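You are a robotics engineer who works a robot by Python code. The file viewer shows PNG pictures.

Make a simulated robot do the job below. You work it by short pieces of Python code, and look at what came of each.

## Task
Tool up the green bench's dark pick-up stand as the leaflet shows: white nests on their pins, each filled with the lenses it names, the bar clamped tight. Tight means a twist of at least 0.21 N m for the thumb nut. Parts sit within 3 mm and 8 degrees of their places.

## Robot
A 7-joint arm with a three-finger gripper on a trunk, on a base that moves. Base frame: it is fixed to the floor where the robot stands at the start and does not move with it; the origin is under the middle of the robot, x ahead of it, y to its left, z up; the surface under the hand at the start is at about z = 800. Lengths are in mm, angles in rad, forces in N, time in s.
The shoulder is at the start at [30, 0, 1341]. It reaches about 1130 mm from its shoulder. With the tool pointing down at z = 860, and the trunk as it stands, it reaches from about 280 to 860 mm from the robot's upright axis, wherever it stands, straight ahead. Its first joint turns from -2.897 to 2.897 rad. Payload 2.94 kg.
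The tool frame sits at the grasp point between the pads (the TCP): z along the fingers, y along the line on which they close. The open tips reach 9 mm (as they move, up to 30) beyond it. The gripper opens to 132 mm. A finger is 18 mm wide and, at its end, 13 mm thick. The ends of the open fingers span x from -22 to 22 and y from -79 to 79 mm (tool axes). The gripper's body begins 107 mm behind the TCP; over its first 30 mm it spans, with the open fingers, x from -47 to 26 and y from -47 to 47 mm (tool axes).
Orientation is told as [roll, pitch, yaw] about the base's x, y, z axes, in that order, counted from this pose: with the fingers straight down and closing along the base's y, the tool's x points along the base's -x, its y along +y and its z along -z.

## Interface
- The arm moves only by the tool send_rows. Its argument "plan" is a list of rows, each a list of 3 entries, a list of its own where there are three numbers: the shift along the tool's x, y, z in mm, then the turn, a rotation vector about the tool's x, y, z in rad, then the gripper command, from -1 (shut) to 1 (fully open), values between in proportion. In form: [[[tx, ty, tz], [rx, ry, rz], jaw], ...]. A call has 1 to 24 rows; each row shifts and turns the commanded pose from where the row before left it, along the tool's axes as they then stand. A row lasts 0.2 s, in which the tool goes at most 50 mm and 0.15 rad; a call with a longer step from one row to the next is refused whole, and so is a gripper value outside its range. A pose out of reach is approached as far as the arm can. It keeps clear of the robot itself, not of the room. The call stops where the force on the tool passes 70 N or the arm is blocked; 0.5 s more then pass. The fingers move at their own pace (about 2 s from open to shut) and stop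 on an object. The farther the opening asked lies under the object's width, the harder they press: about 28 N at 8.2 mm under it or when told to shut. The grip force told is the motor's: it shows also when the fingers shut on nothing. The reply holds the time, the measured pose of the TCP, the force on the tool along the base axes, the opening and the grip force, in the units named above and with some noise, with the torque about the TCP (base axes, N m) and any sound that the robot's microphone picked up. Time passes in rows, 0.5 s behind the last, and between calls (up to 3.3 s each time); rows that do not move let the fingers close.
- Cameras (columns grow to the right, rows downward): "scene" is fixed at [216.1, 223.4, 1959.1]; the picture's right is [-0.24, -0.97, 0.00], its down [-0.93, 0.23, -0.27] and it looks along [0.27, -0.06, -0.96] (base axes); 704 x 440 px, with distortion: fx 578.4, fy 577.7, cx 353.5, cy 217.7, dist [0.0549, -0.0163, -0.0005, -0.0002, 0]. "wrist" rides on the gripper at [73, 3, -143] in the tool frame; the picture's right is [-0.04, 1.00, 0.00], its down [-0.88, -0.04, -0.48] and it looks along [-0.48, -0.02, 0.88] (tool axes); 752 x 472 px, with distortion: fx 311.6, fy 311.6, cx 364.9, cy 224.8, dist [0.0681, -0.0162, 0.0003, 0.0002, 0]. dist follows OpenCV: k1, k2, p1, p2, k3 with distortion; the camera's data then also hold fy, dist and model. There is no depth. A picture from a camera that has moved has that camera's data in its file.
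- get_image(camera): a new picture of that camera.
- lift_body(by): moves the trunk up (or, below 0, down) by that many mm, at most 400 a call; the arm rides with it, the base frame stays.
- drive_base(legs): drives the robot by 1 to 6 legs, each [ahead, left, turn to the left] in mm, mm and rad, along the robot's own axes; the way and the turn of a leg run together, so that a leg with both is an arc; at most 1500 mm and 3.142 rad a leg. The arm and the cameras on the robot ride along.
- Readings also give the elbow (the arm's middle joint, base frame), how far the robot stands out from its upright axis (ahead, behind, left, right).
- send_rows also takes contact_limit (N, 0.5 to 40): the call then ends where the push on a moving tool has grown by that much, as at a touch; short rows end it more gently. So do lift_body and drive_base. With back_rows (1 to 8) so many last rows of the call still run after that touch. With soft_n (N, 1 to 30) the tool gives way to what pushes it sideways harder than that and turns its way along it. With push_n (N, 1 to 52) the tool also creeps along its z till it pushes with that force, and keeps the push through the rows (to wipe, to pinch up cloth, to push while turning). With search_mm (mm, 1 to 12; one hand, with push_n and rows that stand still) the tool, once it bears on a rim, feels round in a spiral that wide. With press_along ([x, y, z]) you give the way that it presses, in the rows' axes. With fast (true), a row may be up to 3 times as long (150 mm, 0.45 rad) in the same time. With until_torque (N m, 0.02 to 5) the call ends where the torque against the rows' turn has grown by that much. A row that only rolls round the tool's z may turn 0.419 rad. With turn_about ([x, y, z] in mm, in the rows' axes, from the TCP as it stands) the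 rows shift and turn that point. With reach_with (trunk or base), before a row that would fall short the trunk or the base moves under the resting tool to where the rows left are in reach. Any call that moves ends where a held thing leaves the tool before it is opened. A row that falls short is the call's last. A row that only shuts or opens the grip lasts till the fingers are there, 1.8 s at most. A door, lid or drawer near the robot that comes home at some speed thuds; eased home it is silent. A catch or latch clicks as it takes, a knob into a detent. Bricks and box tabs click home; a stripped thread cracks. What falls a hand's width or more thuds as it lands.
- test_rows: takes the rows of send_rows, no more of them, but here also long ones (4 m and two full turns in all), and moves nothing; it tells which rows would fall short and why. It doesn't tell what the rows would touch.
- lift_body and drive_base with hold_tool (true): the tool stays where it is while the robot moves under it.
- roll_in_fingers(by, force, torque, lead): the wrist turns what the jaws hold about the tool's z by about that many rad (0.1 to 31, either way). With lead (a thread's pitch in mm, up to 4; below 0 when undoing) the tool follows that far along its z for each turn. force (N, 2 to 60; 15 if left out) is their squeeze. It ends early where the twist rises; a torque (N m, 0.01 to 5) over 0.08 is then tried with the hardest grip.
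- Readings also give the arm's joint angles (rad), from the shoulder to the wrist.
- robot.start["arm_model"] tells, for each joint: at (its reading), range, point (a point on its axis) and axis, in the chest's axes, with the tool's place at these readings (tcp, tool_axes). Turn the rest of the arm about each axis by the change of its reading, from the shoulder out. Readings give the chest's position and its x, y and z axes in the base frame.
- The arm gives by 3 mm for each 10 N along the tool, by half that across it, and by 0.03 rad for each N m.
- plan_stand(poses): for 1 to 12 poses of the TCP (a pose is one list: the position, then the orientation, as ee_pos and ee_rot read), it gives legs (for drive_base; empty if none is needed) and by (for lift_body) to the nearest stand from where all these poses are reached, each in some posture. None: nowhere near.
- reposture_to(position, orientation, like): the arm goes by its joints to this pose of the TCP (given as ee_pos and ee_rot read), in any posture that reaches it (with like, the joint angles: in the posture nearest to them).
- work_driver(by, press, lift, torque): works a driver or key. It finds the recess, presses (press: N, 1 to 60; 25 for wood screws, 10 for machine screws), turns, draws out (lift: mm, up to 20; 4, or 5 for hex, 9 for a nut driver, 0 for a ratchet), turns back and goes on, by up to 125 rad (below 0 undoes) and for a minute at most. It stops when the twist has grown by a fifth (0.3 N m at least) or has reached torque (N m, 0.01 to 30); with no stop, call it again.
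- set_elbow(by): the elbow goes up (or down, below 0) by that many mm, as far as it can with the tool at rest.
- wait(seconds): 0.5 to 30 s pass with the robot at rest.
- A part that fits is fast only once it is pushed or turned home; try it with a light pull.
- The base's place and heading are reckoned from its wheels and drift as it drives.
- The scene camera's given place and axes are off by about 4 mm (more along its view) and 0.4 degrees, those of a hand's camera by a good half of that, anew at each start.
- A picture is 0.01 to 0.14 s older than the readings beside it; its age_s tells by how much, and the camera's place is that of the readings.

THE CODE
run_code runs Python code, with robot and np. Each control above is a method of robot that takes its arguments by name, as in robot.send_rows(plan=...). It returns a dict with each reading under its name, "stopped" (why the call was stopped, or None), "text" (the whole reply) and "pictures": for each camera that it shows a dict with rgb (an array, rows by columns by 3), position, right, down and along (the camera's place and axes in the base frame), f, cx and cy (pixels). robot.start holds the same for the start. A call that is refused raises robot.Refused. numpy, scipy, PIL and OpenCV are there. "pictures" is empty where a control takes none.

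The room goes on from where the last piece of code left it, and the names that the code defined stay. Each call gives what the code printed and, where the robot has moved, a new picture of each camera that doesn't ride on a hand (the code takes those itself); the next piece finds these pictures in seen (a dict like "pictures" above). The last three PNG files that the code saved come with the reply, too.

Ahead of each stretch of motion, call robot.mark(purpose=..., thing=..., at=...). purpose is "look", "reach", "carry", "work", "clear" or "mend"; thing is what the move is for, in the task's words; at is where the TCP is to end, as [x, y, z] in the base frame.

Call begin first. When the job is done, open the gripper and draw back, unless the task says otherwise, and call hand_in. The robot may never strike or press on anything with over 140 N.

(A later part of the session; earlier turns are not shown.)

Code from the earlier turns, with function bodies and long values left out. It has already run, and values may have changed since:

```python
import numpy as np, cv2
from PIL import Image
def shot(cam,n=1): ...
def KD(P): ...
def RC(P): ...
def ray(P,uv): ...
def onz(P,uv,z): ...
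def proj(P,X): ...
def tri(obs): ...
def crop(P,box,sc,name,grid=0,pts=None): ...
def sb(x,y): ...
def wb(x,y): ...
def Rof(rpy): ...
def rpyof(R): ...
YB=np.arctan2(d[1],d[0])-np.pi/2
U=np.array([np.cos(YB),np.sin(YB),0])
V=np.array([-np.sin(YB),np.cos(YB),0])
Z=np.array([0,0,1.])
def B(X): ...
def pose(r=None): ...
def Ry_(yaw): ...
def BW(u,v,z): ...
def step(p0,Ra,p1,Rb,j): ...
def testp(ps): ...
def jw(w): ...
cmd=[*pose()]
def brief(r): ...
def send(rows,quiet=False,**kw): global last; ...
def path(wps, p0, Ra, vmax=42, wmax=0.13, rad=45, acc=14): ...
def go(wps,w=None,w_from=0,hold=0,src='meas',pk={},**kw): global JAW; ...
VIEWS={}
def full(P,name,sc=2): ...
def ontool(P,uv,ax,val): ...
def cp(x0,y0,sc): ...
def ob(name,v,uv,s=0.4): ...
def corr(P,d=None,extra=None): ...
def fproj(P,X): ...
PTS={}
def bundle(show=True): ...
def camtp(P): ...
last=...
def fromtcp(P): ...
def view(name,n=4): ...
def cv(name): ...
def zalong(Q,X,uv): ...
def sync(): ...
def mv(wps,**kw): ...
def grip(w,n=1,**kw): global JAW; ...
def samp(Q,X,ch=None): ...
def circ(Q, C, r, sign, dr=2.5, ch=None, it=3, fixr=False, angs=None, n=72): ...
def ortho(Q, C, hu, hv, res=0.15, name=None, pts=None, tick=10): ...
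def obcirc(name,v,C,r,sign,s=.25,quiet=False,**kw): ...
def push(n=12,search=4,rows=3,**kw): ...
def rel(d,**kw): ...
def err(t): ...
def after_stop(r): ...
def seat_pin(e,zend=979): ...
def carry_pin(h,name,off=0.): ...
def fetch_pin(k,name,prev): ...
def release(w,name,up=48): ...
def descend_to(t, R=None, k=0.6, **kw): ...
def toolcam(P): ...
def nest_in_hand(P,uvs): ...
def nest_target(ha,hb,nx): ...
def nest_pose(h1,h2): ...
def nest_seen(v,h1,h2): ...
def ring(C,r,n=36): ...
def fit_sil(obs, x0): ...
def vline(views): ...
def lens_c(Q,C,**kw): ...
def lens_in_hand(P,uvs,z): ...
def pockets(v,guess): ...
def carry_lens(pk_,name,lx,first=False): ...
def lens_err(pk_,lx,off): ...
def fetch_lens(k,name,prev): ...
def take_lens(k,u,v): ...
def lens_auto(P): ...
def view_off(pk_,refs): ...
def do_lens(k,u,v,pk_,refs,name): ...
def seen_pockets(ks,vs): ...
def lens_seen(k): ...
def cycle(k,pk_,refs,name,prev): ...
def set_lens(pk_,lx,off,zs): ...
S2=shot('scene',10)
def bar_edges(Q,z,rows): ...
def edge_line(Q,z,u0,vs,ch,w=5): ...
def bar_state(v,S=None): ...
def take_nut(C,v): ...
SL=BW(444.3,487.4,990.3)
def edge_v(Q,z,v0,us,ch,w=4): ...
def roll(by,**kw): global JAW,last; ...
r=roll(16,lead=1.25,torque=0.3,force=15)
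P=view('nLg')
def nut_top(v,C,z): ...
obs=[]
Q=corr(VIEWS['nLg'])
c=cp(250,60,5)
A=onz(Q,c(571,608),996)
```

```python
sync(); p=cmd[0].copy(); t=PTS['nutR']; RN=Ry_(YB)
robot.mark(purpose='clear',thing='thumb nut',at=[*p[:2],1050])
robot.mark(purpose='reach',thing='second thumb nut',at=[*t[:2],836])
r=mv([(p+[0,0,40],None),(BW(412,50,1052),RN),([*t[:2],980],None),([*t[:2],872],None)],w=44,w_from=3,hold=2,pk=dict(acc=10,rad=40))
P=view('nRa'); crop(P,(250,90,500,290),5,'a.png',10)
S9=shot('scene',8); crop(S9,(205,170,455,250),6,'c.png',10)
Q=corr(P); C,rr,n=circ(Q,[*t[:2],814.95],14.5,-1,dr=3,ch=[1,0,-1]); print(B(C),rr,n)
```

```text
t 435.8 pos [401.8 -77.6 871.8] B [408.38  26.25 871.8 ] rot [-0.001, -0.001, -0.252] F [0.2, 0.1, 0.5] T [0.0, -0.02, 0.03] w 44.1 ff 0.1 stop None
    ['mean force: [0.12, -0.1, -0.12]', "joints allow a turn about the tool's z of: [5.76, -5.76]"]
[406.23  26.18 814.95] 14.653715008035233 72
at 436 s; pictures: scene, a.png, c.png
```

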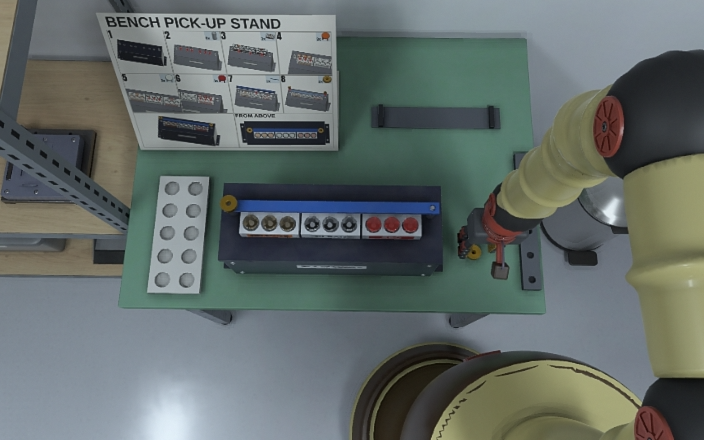

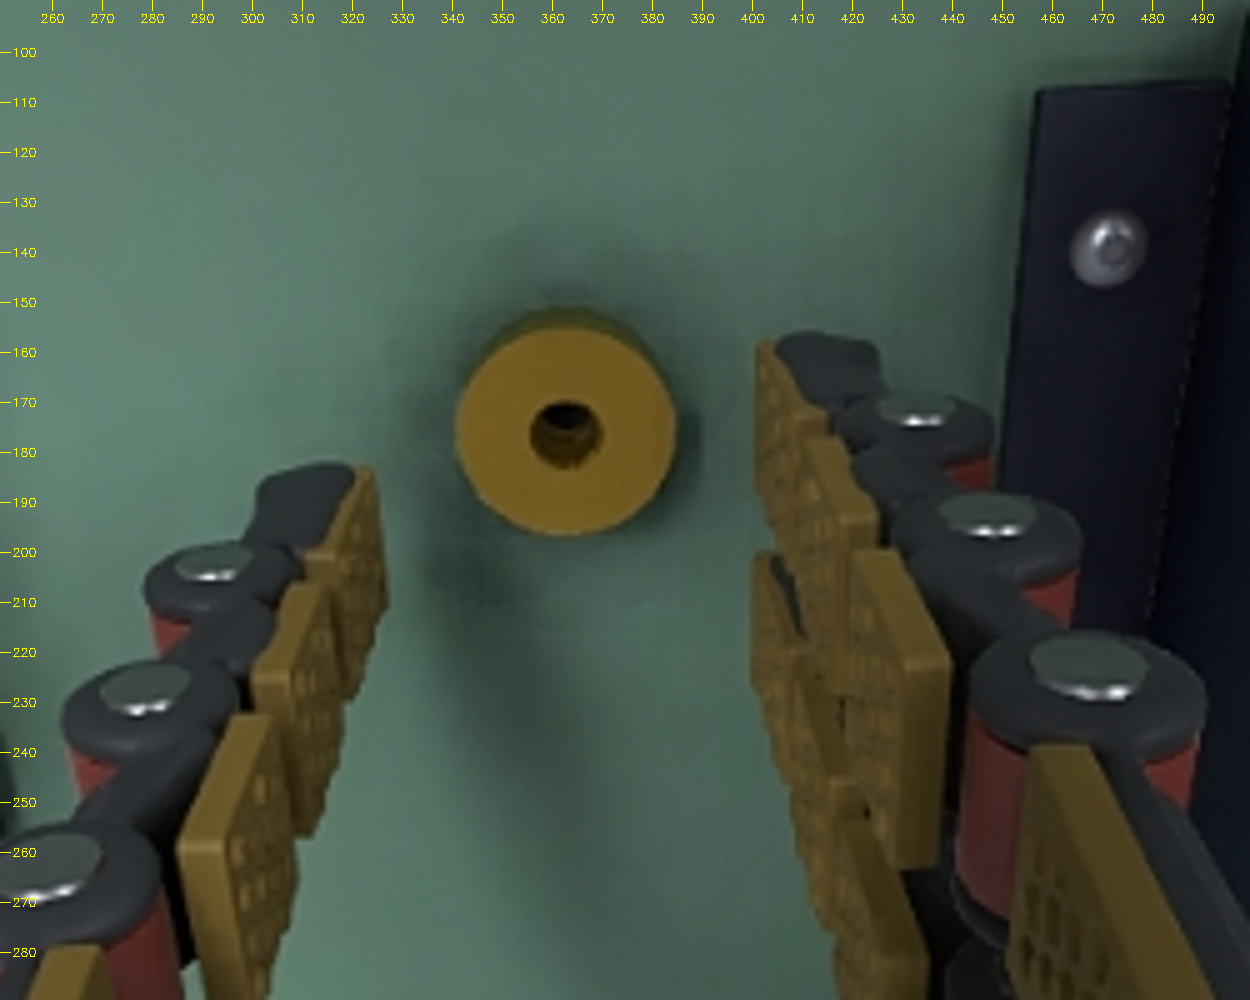

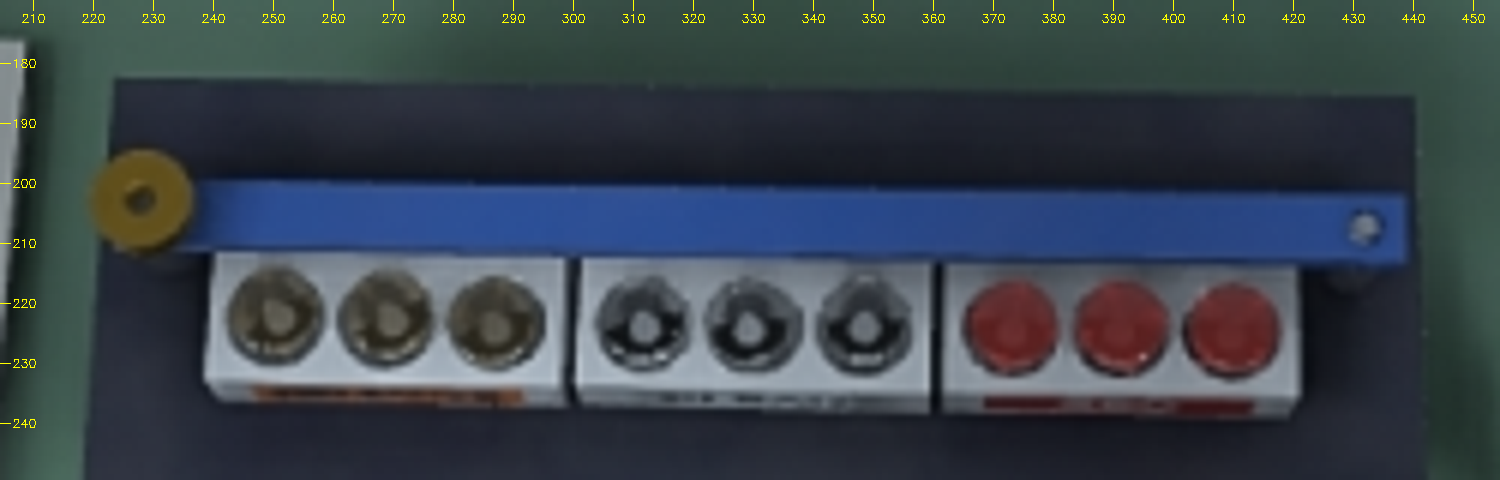

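```python
nx=take_nut(C-0.6*V,'nRb')
if 27<last['width']<30:
    SR=BW(445.6,131.2,990.3)
    t=SR-RN@np.r_[nx[:2],0]; cmd[0][2]=pose()[0][2]; p=cmd[0].copy(); zn=p[2]-800.8
    robot.mark(purpose='carry',thing='second thumb nut',at=[*t[:2],988+zn])
    r=mv([(p+[0,0,100],None),(p+[0,0,220]+15*V+5*U,None),([*t[:2],1058],None),([*t[:2],1001+zn],None)],hold=2,pk=dict(acc=10,rad=35))
    P=view('nRc'); crop(P,(280,80,500,270),5,'b.png',10,pts=proj(corr(P),[SR,SR-9*Z])); print('err',B(err([*t[:2],1001+zn])),zn)
    Q=corr(P)
    print('back edge',edge_line(Q,950.2,498,list(range(115,128,2))+list(range(175,260,8)),[-.5,1,-.5]).round(4).tolist(),'right edge',edge_v(Q,950.2,109.8,[420,410,400,390,380,370],[-.5,1,-.5]))
    for k in('rP3','rP2'): print(k,B(circ(Q,PTS[k],14,1,dr=1.5)[0]-PTS[k]))
```

```text
t 436.9 pos [401.  -75.9 836. ] B [407.18  27.7  836.  ] rot [-0.001, 0.001, -0.252] F [-1.0, -0.9, 0.4] T [-0.01, 0.03, 0.0] w 44.1 ff 0.0 stop None
    ["joints allow a turn about the tool's z of: [5.76, -5.76]"]
t 438.0 pos [400.2 -77.6 836.1] B [406.83  25.85 836.1 ] rot [-0.001, 0.001, -0.252] F [0.4, -0.2, 0.5] T [-0.02, -0.04, -0.01] w 28.2 ff 24.0 stop None
    ['mean force: [-0.22, -0.26, -0.2]', "joints allow a turn about the tool's z of: [5.76, -5.76]"]
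nut in tool [ 0.8   0.85 21.15] 36
hole in tool [ 0.67  0.95 21.15] 4.891025619782943 64
t 441.6 pos [ 466.4   14.8 1036.2] B [ 447.59  131.96 1036.2 ] rot [0.001, -0.001, -0.254] F [0.0, -0.6, -1.9] T [0.03, 0.0, 0.01] w 28.2 ff 23.8 stop None
    ['mean force: [-0.02, -0.01, -0.63]', "joints allow a turn about the tool's z of: [2.618, -3.142]"]
err [-1.32 -1.71  0.1 ] 35.30000000000007
back edge [-0.0017, 496.2957] right edge [106.6  106.7  106.55 106.6  106.5  106.6 ]
rP3 [-0.62  0.64  0.  ]
rP2 [0.05 0.68 0.  ]
at 442 s; pictures: scene, a.png, b.png
```

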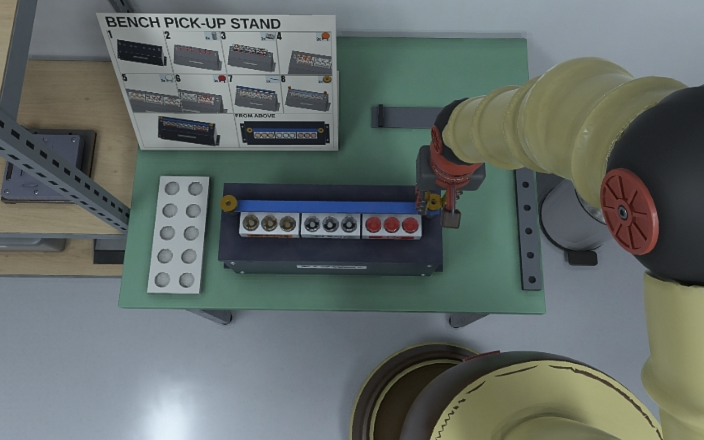

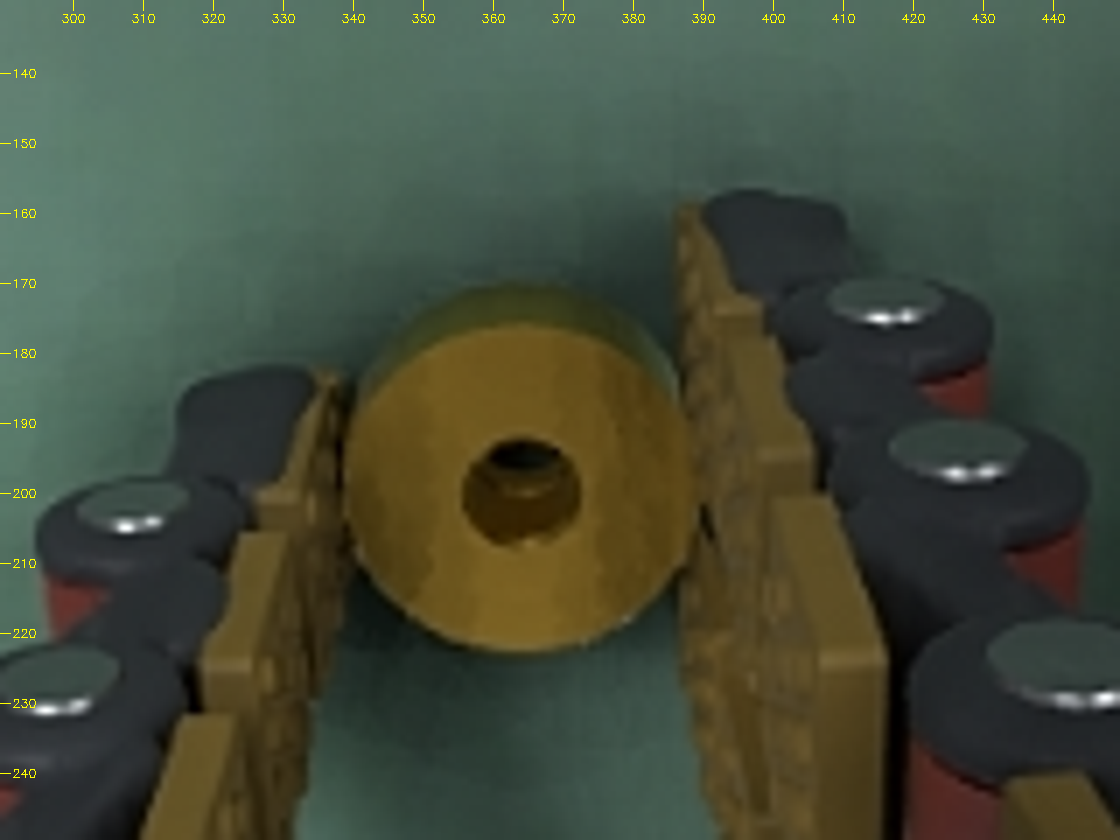

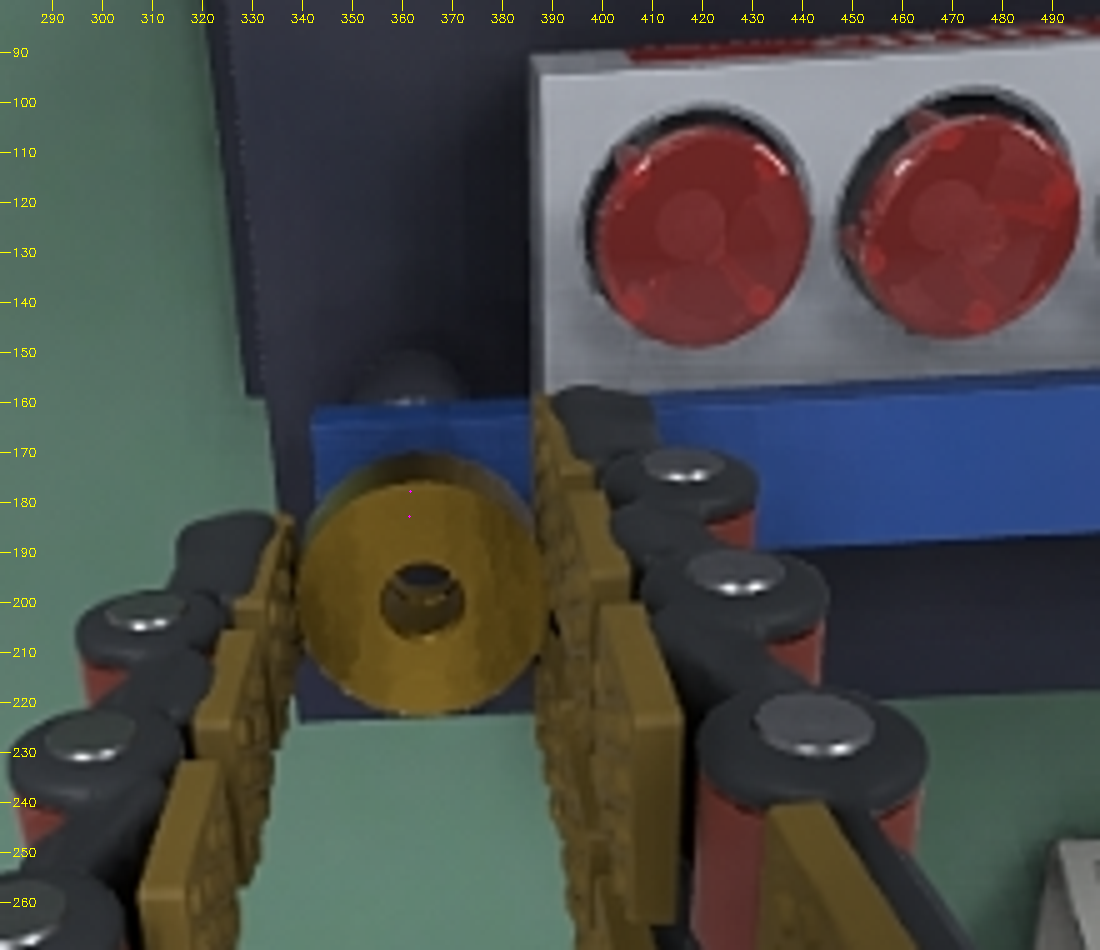

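```python
c=cp(280,80,5)
print('bar end',B(onz(Q,c(314,450),981.4)),'front',B(onz(Q,c(900,393),981.4)),'back',B(onz(Q,c(900,541),981.4)),'corner',B(onz(Q,c(299,722),950.2)),B(PTS['standcorner']))
print(edge_line(Q,981.4,455,list(range(175,260,8)),[-.5,-.5,1],3).round(4).tolist())
pp,RR=pose(); print('nut at',B(pp+RR@np.r_[nx[:2],35]))
```

```text
bar end [439.39 118.91 981.4 ] front [435.26 194.84 981.4 ] back [455.69 197.02 981.4 ] corner [496.63 109.98 950.2 ] [498.49 109.9  950.19]
[-0.0079, 454.9467]
nut at [ 446.95  132.95 1001.2 ]
at 442 s; pictures: none, as the robot has not moved
```

```python
r=rel(-1.2*U-1.3*V-8.5*Z,hold=1)
r=push(5,0,rows=7,soft_n=1); print('nut bottom',r['ee_pos'][2]-zn)
P=view('nRd'); crop(P,(280,100,480,260),6,'a.png',10)
```

```text
t 442.2 pos [ 465.    14.4 1029.2] B [ 446.33  131.22 1029.2 ] rot [0.001, -0.001, -0.254] F [0.0, 0.5, -0.5] T [0.01, -0.01, 0.01] w 28.2 ff 24.2 stop None
    ["joints allow a turn about the tool's z of: [2.618, -3.142]"]
t 443.8 pos [ 463.9   14.7 1023.2] B [ 445.19  131.23 1023.2 ] rot [0.001, -0.001, -0.254] F [-0.4, -0.8, 3.5] T [-0.03, 0.02, 0.01] w 28.2 ff 24.3 stop None
    ['mean force: [-0.47, -0.26, 1.4]', "joints allow a turn about the tool's z of: [2.618, -3.142]"]
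nut bottom 987.9
at 444 s; pictures: scene, a.png
```

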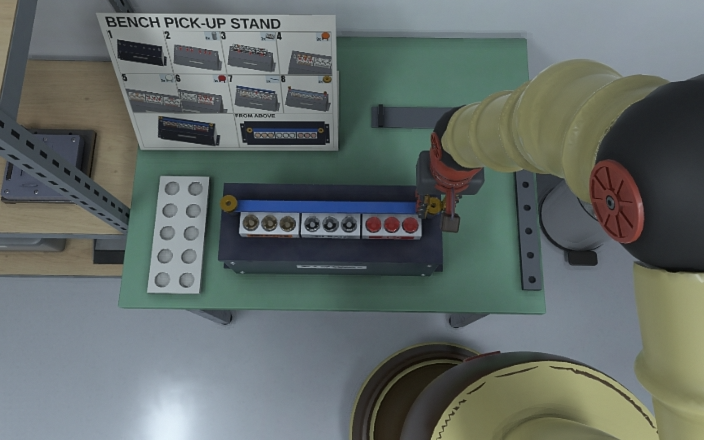

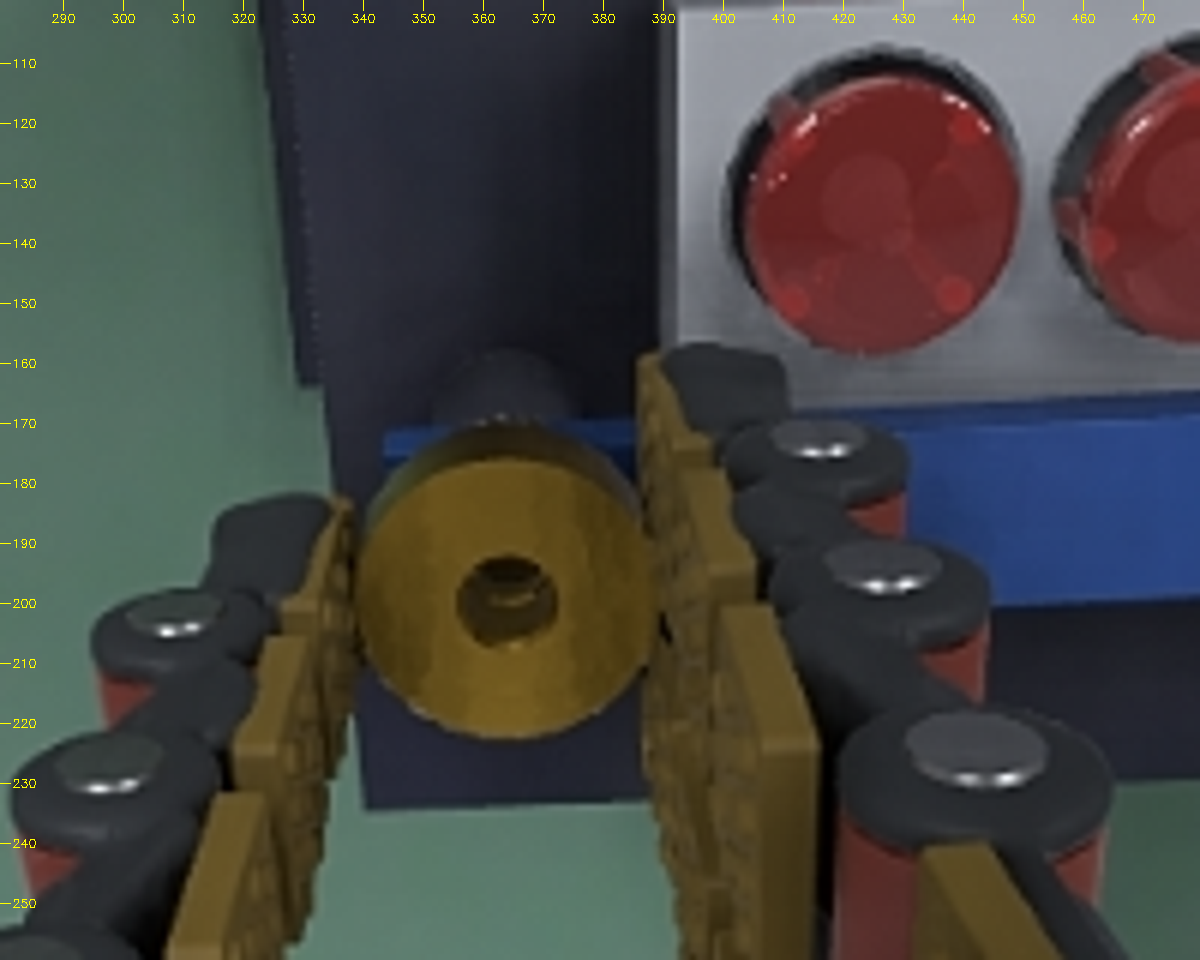

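```python
robot.mark(purpose='work',thing='second thumb nut',at=[*pose()[0][:2],1017.5])
r=roll(31,lead=1.25,torque=0.3,force=15)
P=view('nRe'); crop(P,(250,60,500,280),5,'a.png',10)
```

```text
t 502.8 pos [ 463.9   15.4 1020.6] B [ 445.02  131.91 1020.6 ] rot [0.005, -0.001, -2.525] F [-0.5, 0.3, -0.6] T [0.02, -0.01, -0.02] w 43.2 ff 0.0 stop None
    ['mean force: [0.04, -0.22, -0.43]', 'fingers rolled: 17.977', 'strokes: 7']
at 503 s; pictures: scene, a.png
```

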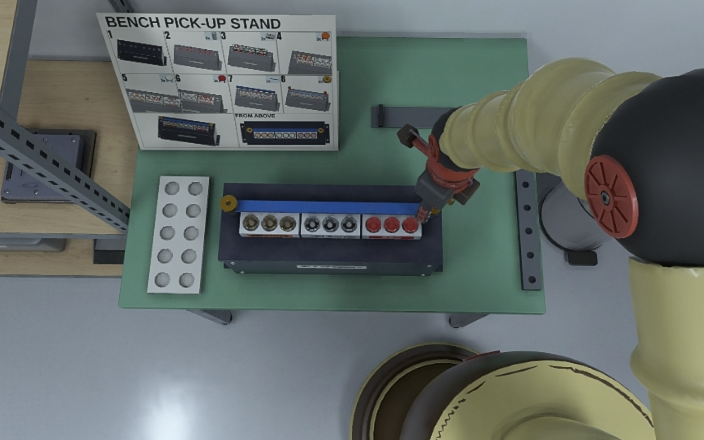

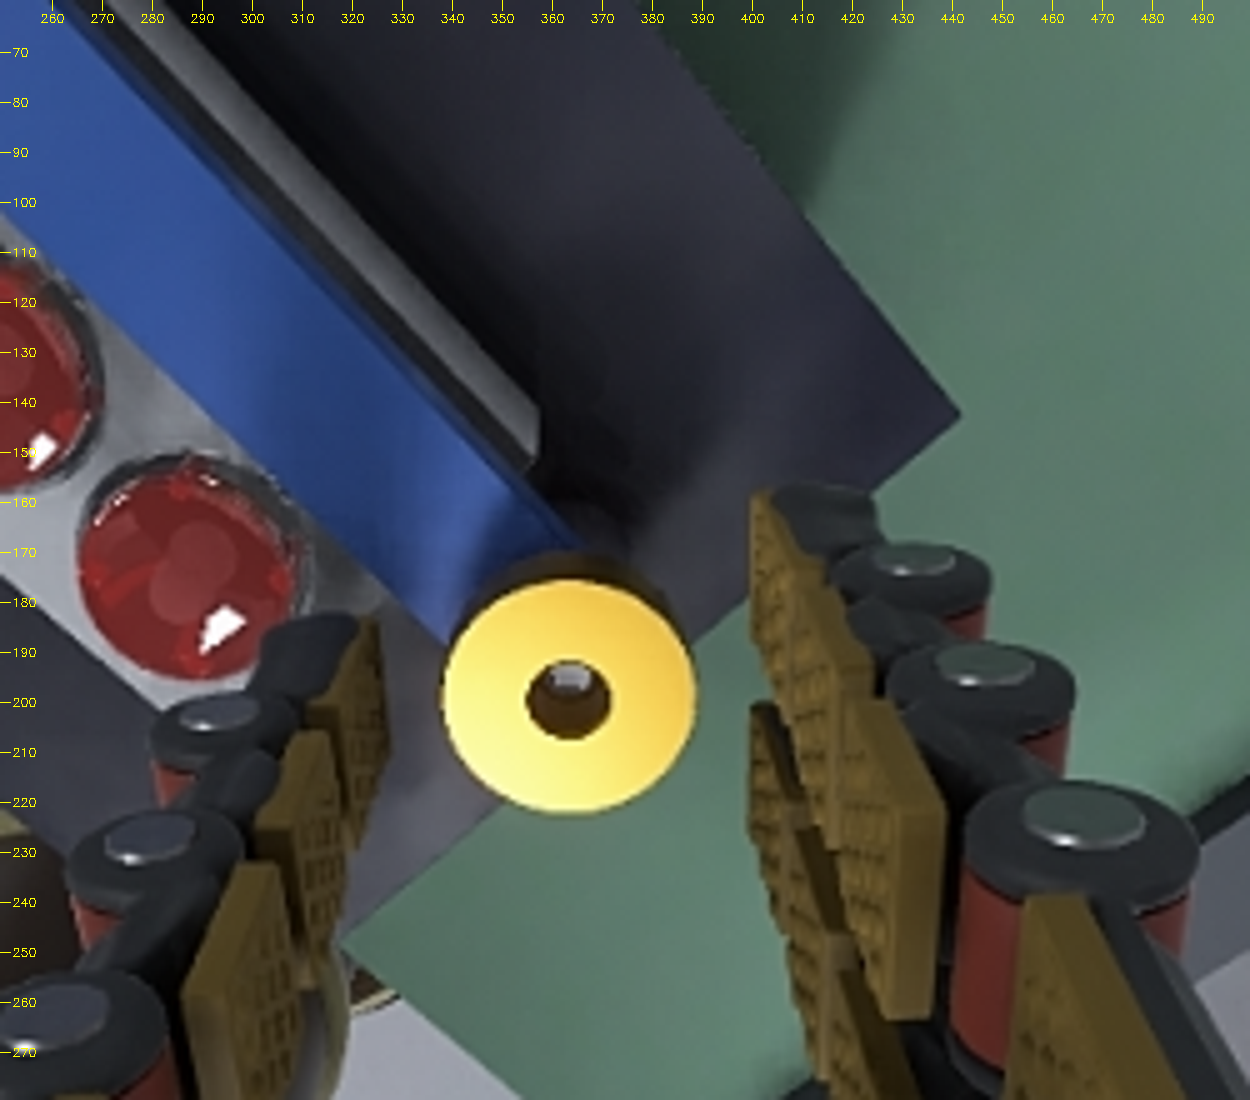

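```python
r=roll(16,lead=1.25,torque=0.3,force=15)
P=view('nRf'); crop(P,(250,60,500,280),5,'a.png',10)
```

```text
t 544.0 pos [ 463.3   14.  1019.2] B [ 444.79  130.41 1019.2 ] rot [-0.003, -0.011, 0.002] F [0.0, -0.4, 0.7] T [0.02, 0.01, 0.0] w 42.0 ff 0.1 stop the twist at the wrist rose to the torque asked for
    ['mean force: [0.33, 0.73, -0.38]', 'fingers rolled: 6.353', 'strokes: 5', 'stopped: the twist at the wrist rose to the torque asked for']
at 544 s; pictures: scene, a.png
```

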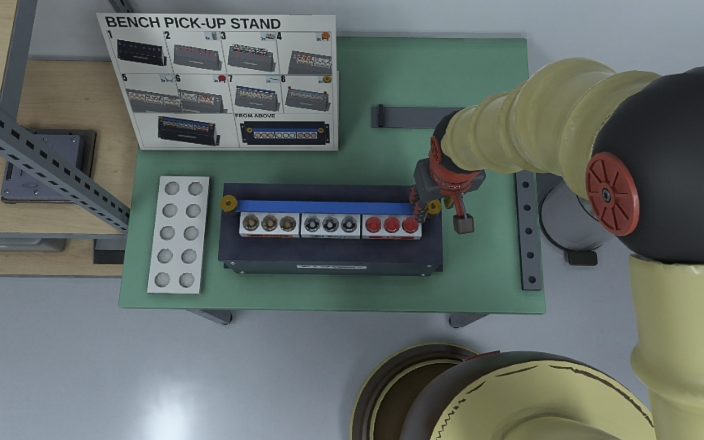

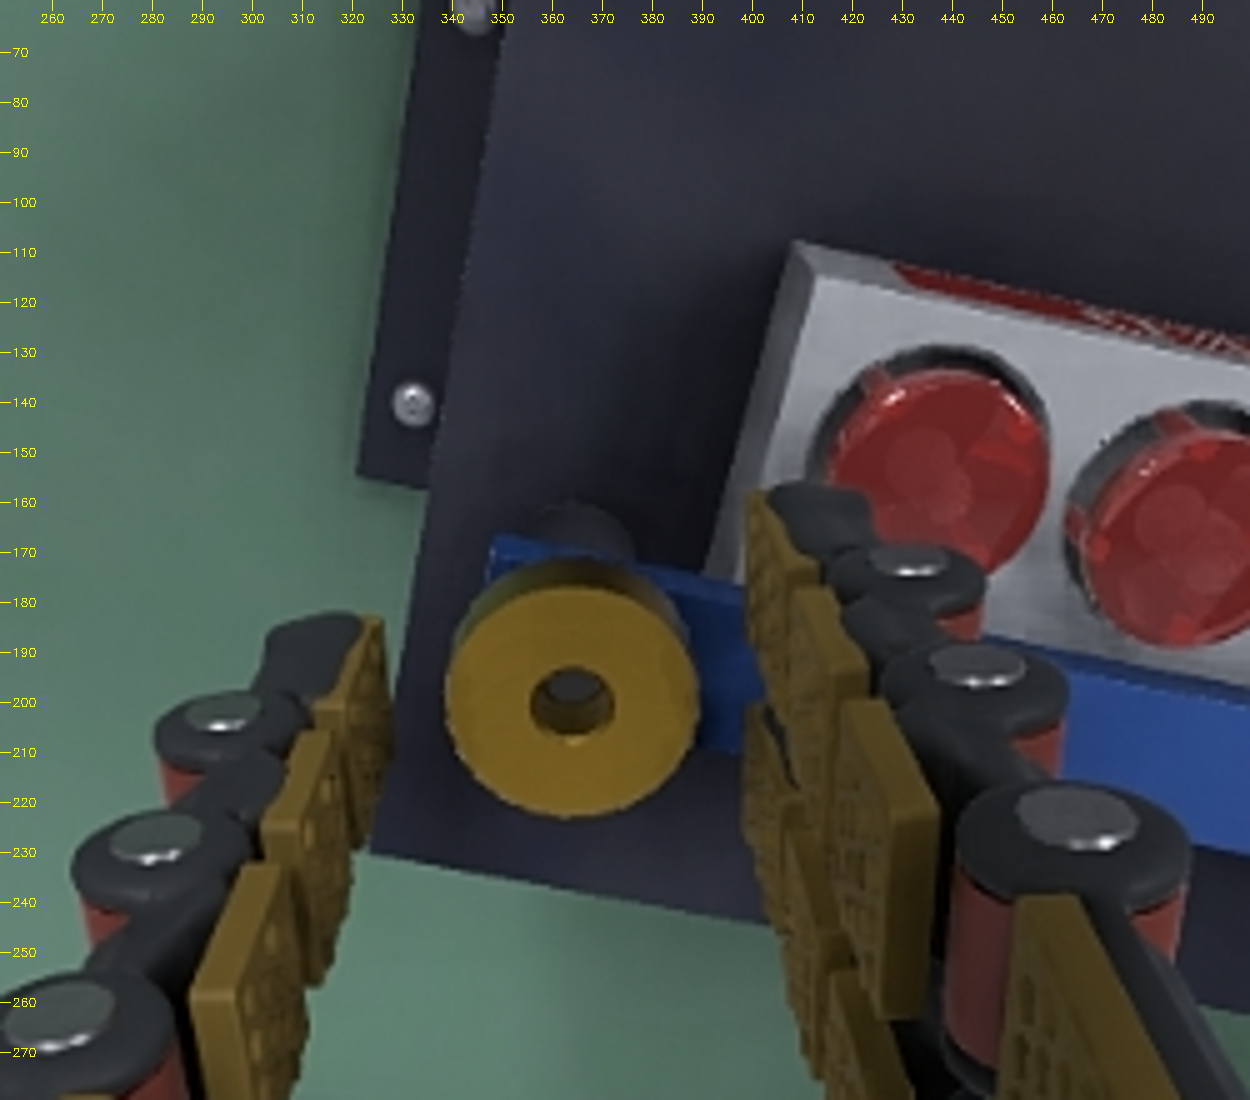

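```python
Q=cv('clra'); c=cp(600,5,8); A=onz(Q,c(441,95),822.5); print('bar thickness',822.5-zalong(Q,A,c(350,106))[2])
Q=cv('p1b'); c=cp(345,270,8); A=onz(Q,c(110,186),822.5); print('bar thickness',822.5-zalong(Q,A,c(108,141))[2])
Q=cv('clrc'); c=cp(5,10,8); A=onz(Q,c(682,872),822.2); print('bar thickness',822.2-zalong(Q,A,c(727,866))[2])
# nut top from its outer circle in two turned views
for vs,S_ in((('nLf','nLg'),SL),(('nRe','nRf'),SR)):
    obs=[]
    for v in vs:
        Q=corr(VIEWS[v]); C,rr,n=circ(Q,[*S_[:2],996.5],14.6,-1,dr=3,ch=[1,0,-1],it=4); print(v,B(C),round(rr,2),n); obs.append((Q,fproj(Q,C[None])[0]))
    print('nut top',B(tri(obs)[0]),tri(obs)[1])
ims=[crop(VIEWS[v],(325,155,405,235),8,None,10) for v in('nLf','nRe','nRf')]; Image.fromarray(np.hstack(ims)).save('a.png')
full(VIEWS['nRf'],'b.png')
crop(VIEWS['reda'],(545,275,610,325),14,'c.png',10)
```

```text
bar thickness 7.706441239651554
bar thickness 6.925252468831786
bar thickness 6.846081450443194
nLf [445.3  487.55 996.5 ] 14.66 72
nLg [442.99 486.83 996.5 ] 14.6 72
nut top [444.72 486.46 993.22] [0.37, 0.37]
nRe [445.12 131.31 996.5 ] 14.87 72
nRf [445.13 131.35 996.5 ] 14.64 72
nut top [445.13 131.33 996.53] [0.01, 0.01]
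at 544 s; pictures: a.png, b.png, c.png
```

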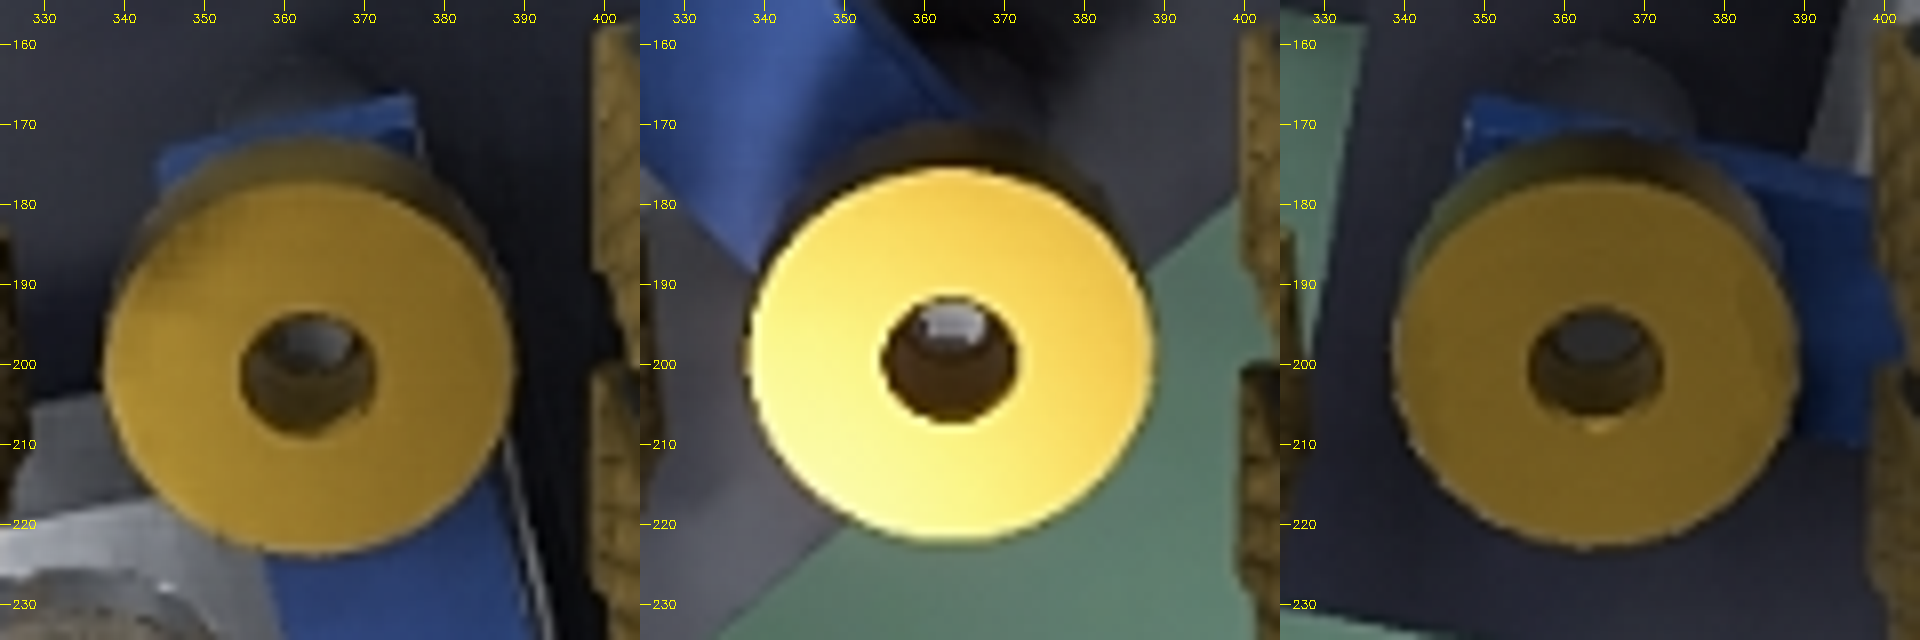

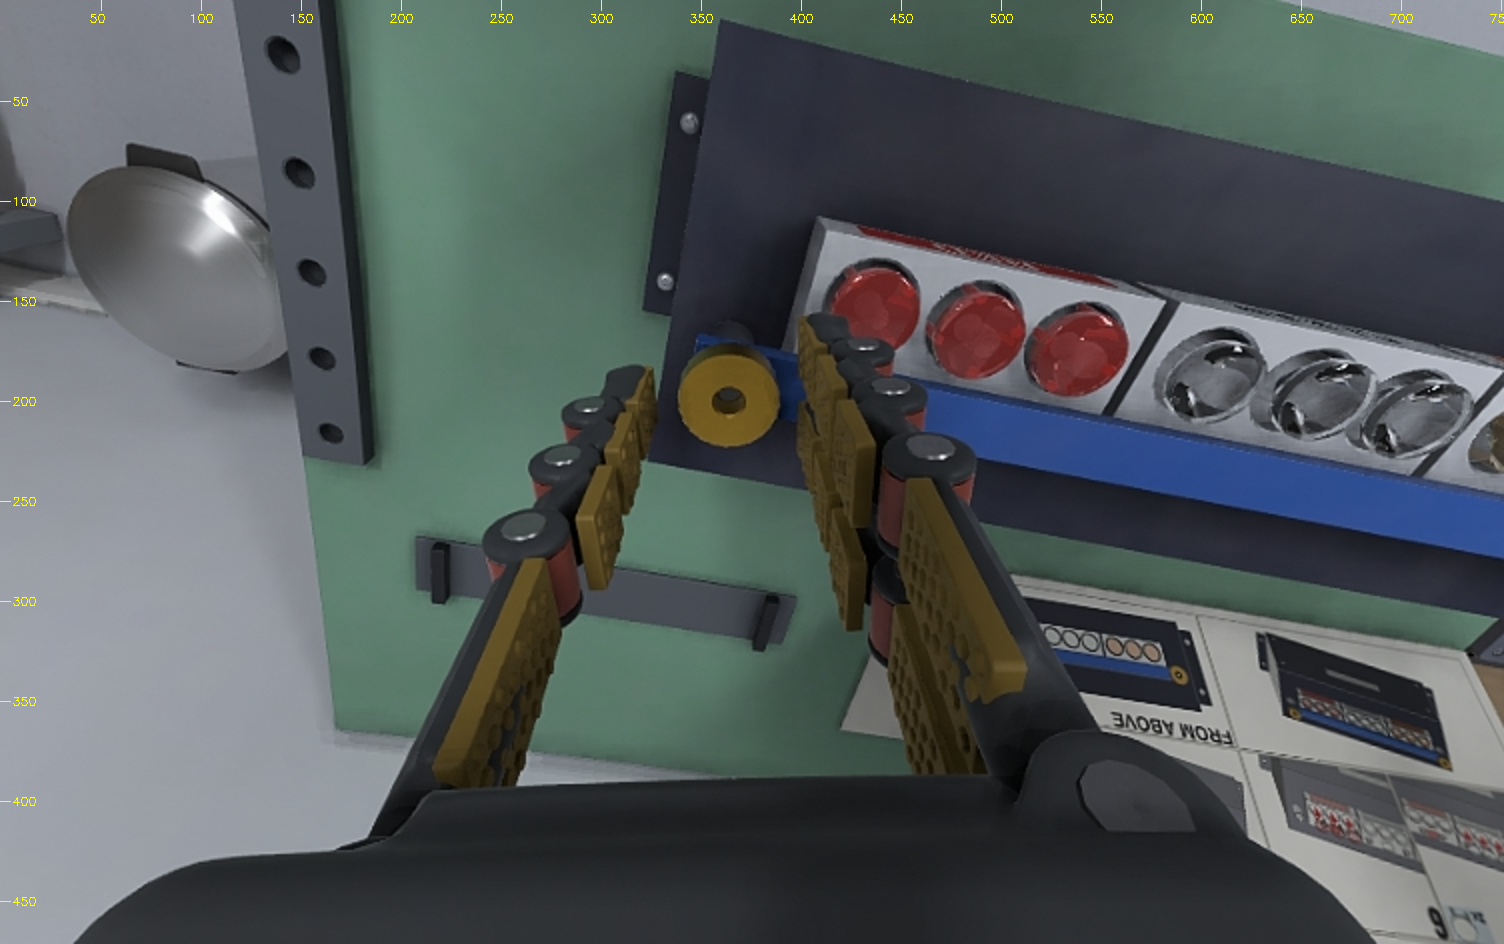

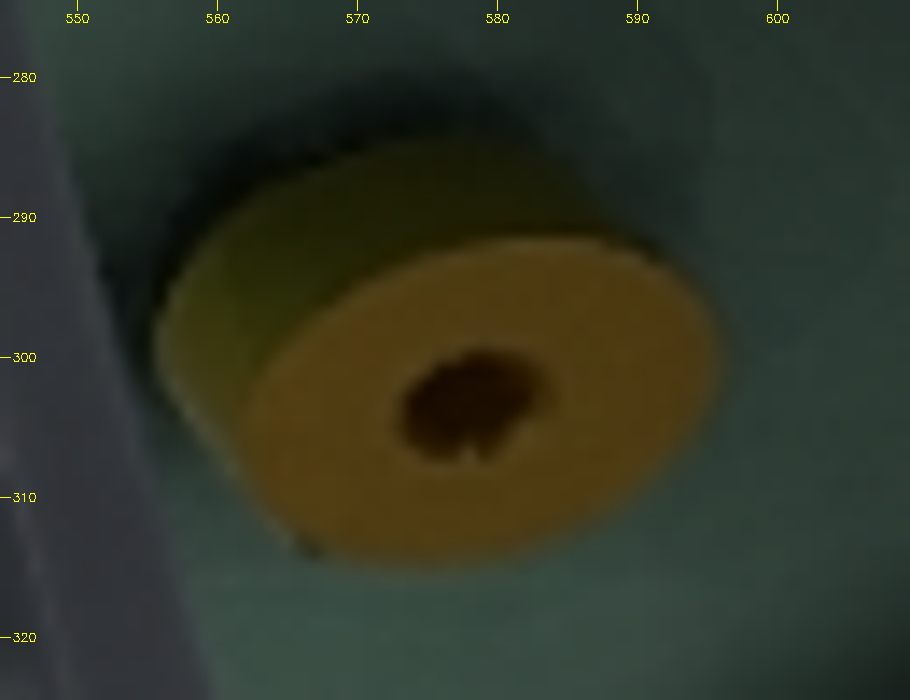

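```python
sync(); p=cmd[0].copy(); t=BW(470,10,1150)
robot.mark(purpose='clear',thing='second thumb nut',at=list(t))
r=mv([(p+[0,0,65],None),(t,Ry_(0))],w=132,w_from=4,hold=3,pk=dict(acc=9,rad=35))
S10=shot('scene',12); crop(S10,(205,170,455,280),6,'a.png',10); P=view('end',6); crop(P,(380,20,752,260),4,'b.png',20)
Qs=corr(S10); Q2=corr(S2)
for k in('postL','postR'):
    Cp=circ(Q2,[*PTS[k][:2],973.4],9.5,-1,dr=2.5)[0]; Cn=circ(Qs,[*Cp[:2],995.5],14.6,-1,dr=3,ch=[1,0,-1])[0]; print(k,B(Cp),'nut',B(Cn))
print('bar',edge_line(Qs,981.4,455,list(range(160,460,8)),[-.5,-.5,1],3).round(4).tolist())
for nm,(a,b) in {'amber':('h1','h2'),'clear':('h3','h4'),'red':('h5','h6')}.items():
    m=(PTS[a]+PTS[b])/2; bm=B(m)
    print(nm,'ends off',(edge_v(Qs,973.4,bm[1]+52,[400,410,420,428],None,2.5).mean()+edge_v(Qs,973.4,bm[1]-52,[400,410,420,428],None,2.5).mean())/2-bm[1])
    for i in(1,0,-1):
        g=m-30*U+i*32.3*V; g[2]=981.3; C,rr,n=circ(Qs,g,13,1,dr=2.5,fixr=True,angs=np.linspace(-1.2,1.2,30)); print('  lens off',B(C-g)[:2],n)
crop(S10,(90,0,570,330),3,'c.png')
```

```text
t 547.0 pos [ 455.6 -108.3 1151.3] B [ 468.19   10.12 1151.3 ] rot [0.002, 0.0, 0.002] F [0.8, 0.4, 0.1] T [-0.02, 0.0, 0.01] w 132.0 ff 0.1 stop None
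    ['mean force: [-0.01, -0.23, -0.1]', "joints allow a turn about the tool's z of: [3.142, -2.618]"]
postL [443.96 486.86 973.4 ] nut [444.11 486.91 995.5 ]
postR [445.28 131.75 973.4 ] nut [445.91 131.81 995.5 ]
bar [-0.0032, 454.9028]
amber ends off 0.36545095974412334
  lens off [ 1.54 -0.53] 15
  lens off [ 1.53 -1.43] 21
  lens off [ 0.07 -0.5 ] 17
clear ends off 0.377058130292653
  lens off [ 0.78 -0.03] 15
  lens off [0.11 1.81] 16
  lens off [1.6  0.14] 23
red ends off 0.44223823110013427
  lens off [ 0.7  -0.05] 16
  lens off [1.28 0.45] 15
  lens off [1.24 0.32] 18
at 547 s; pictures: scene, a.png, b.png, c.png
```

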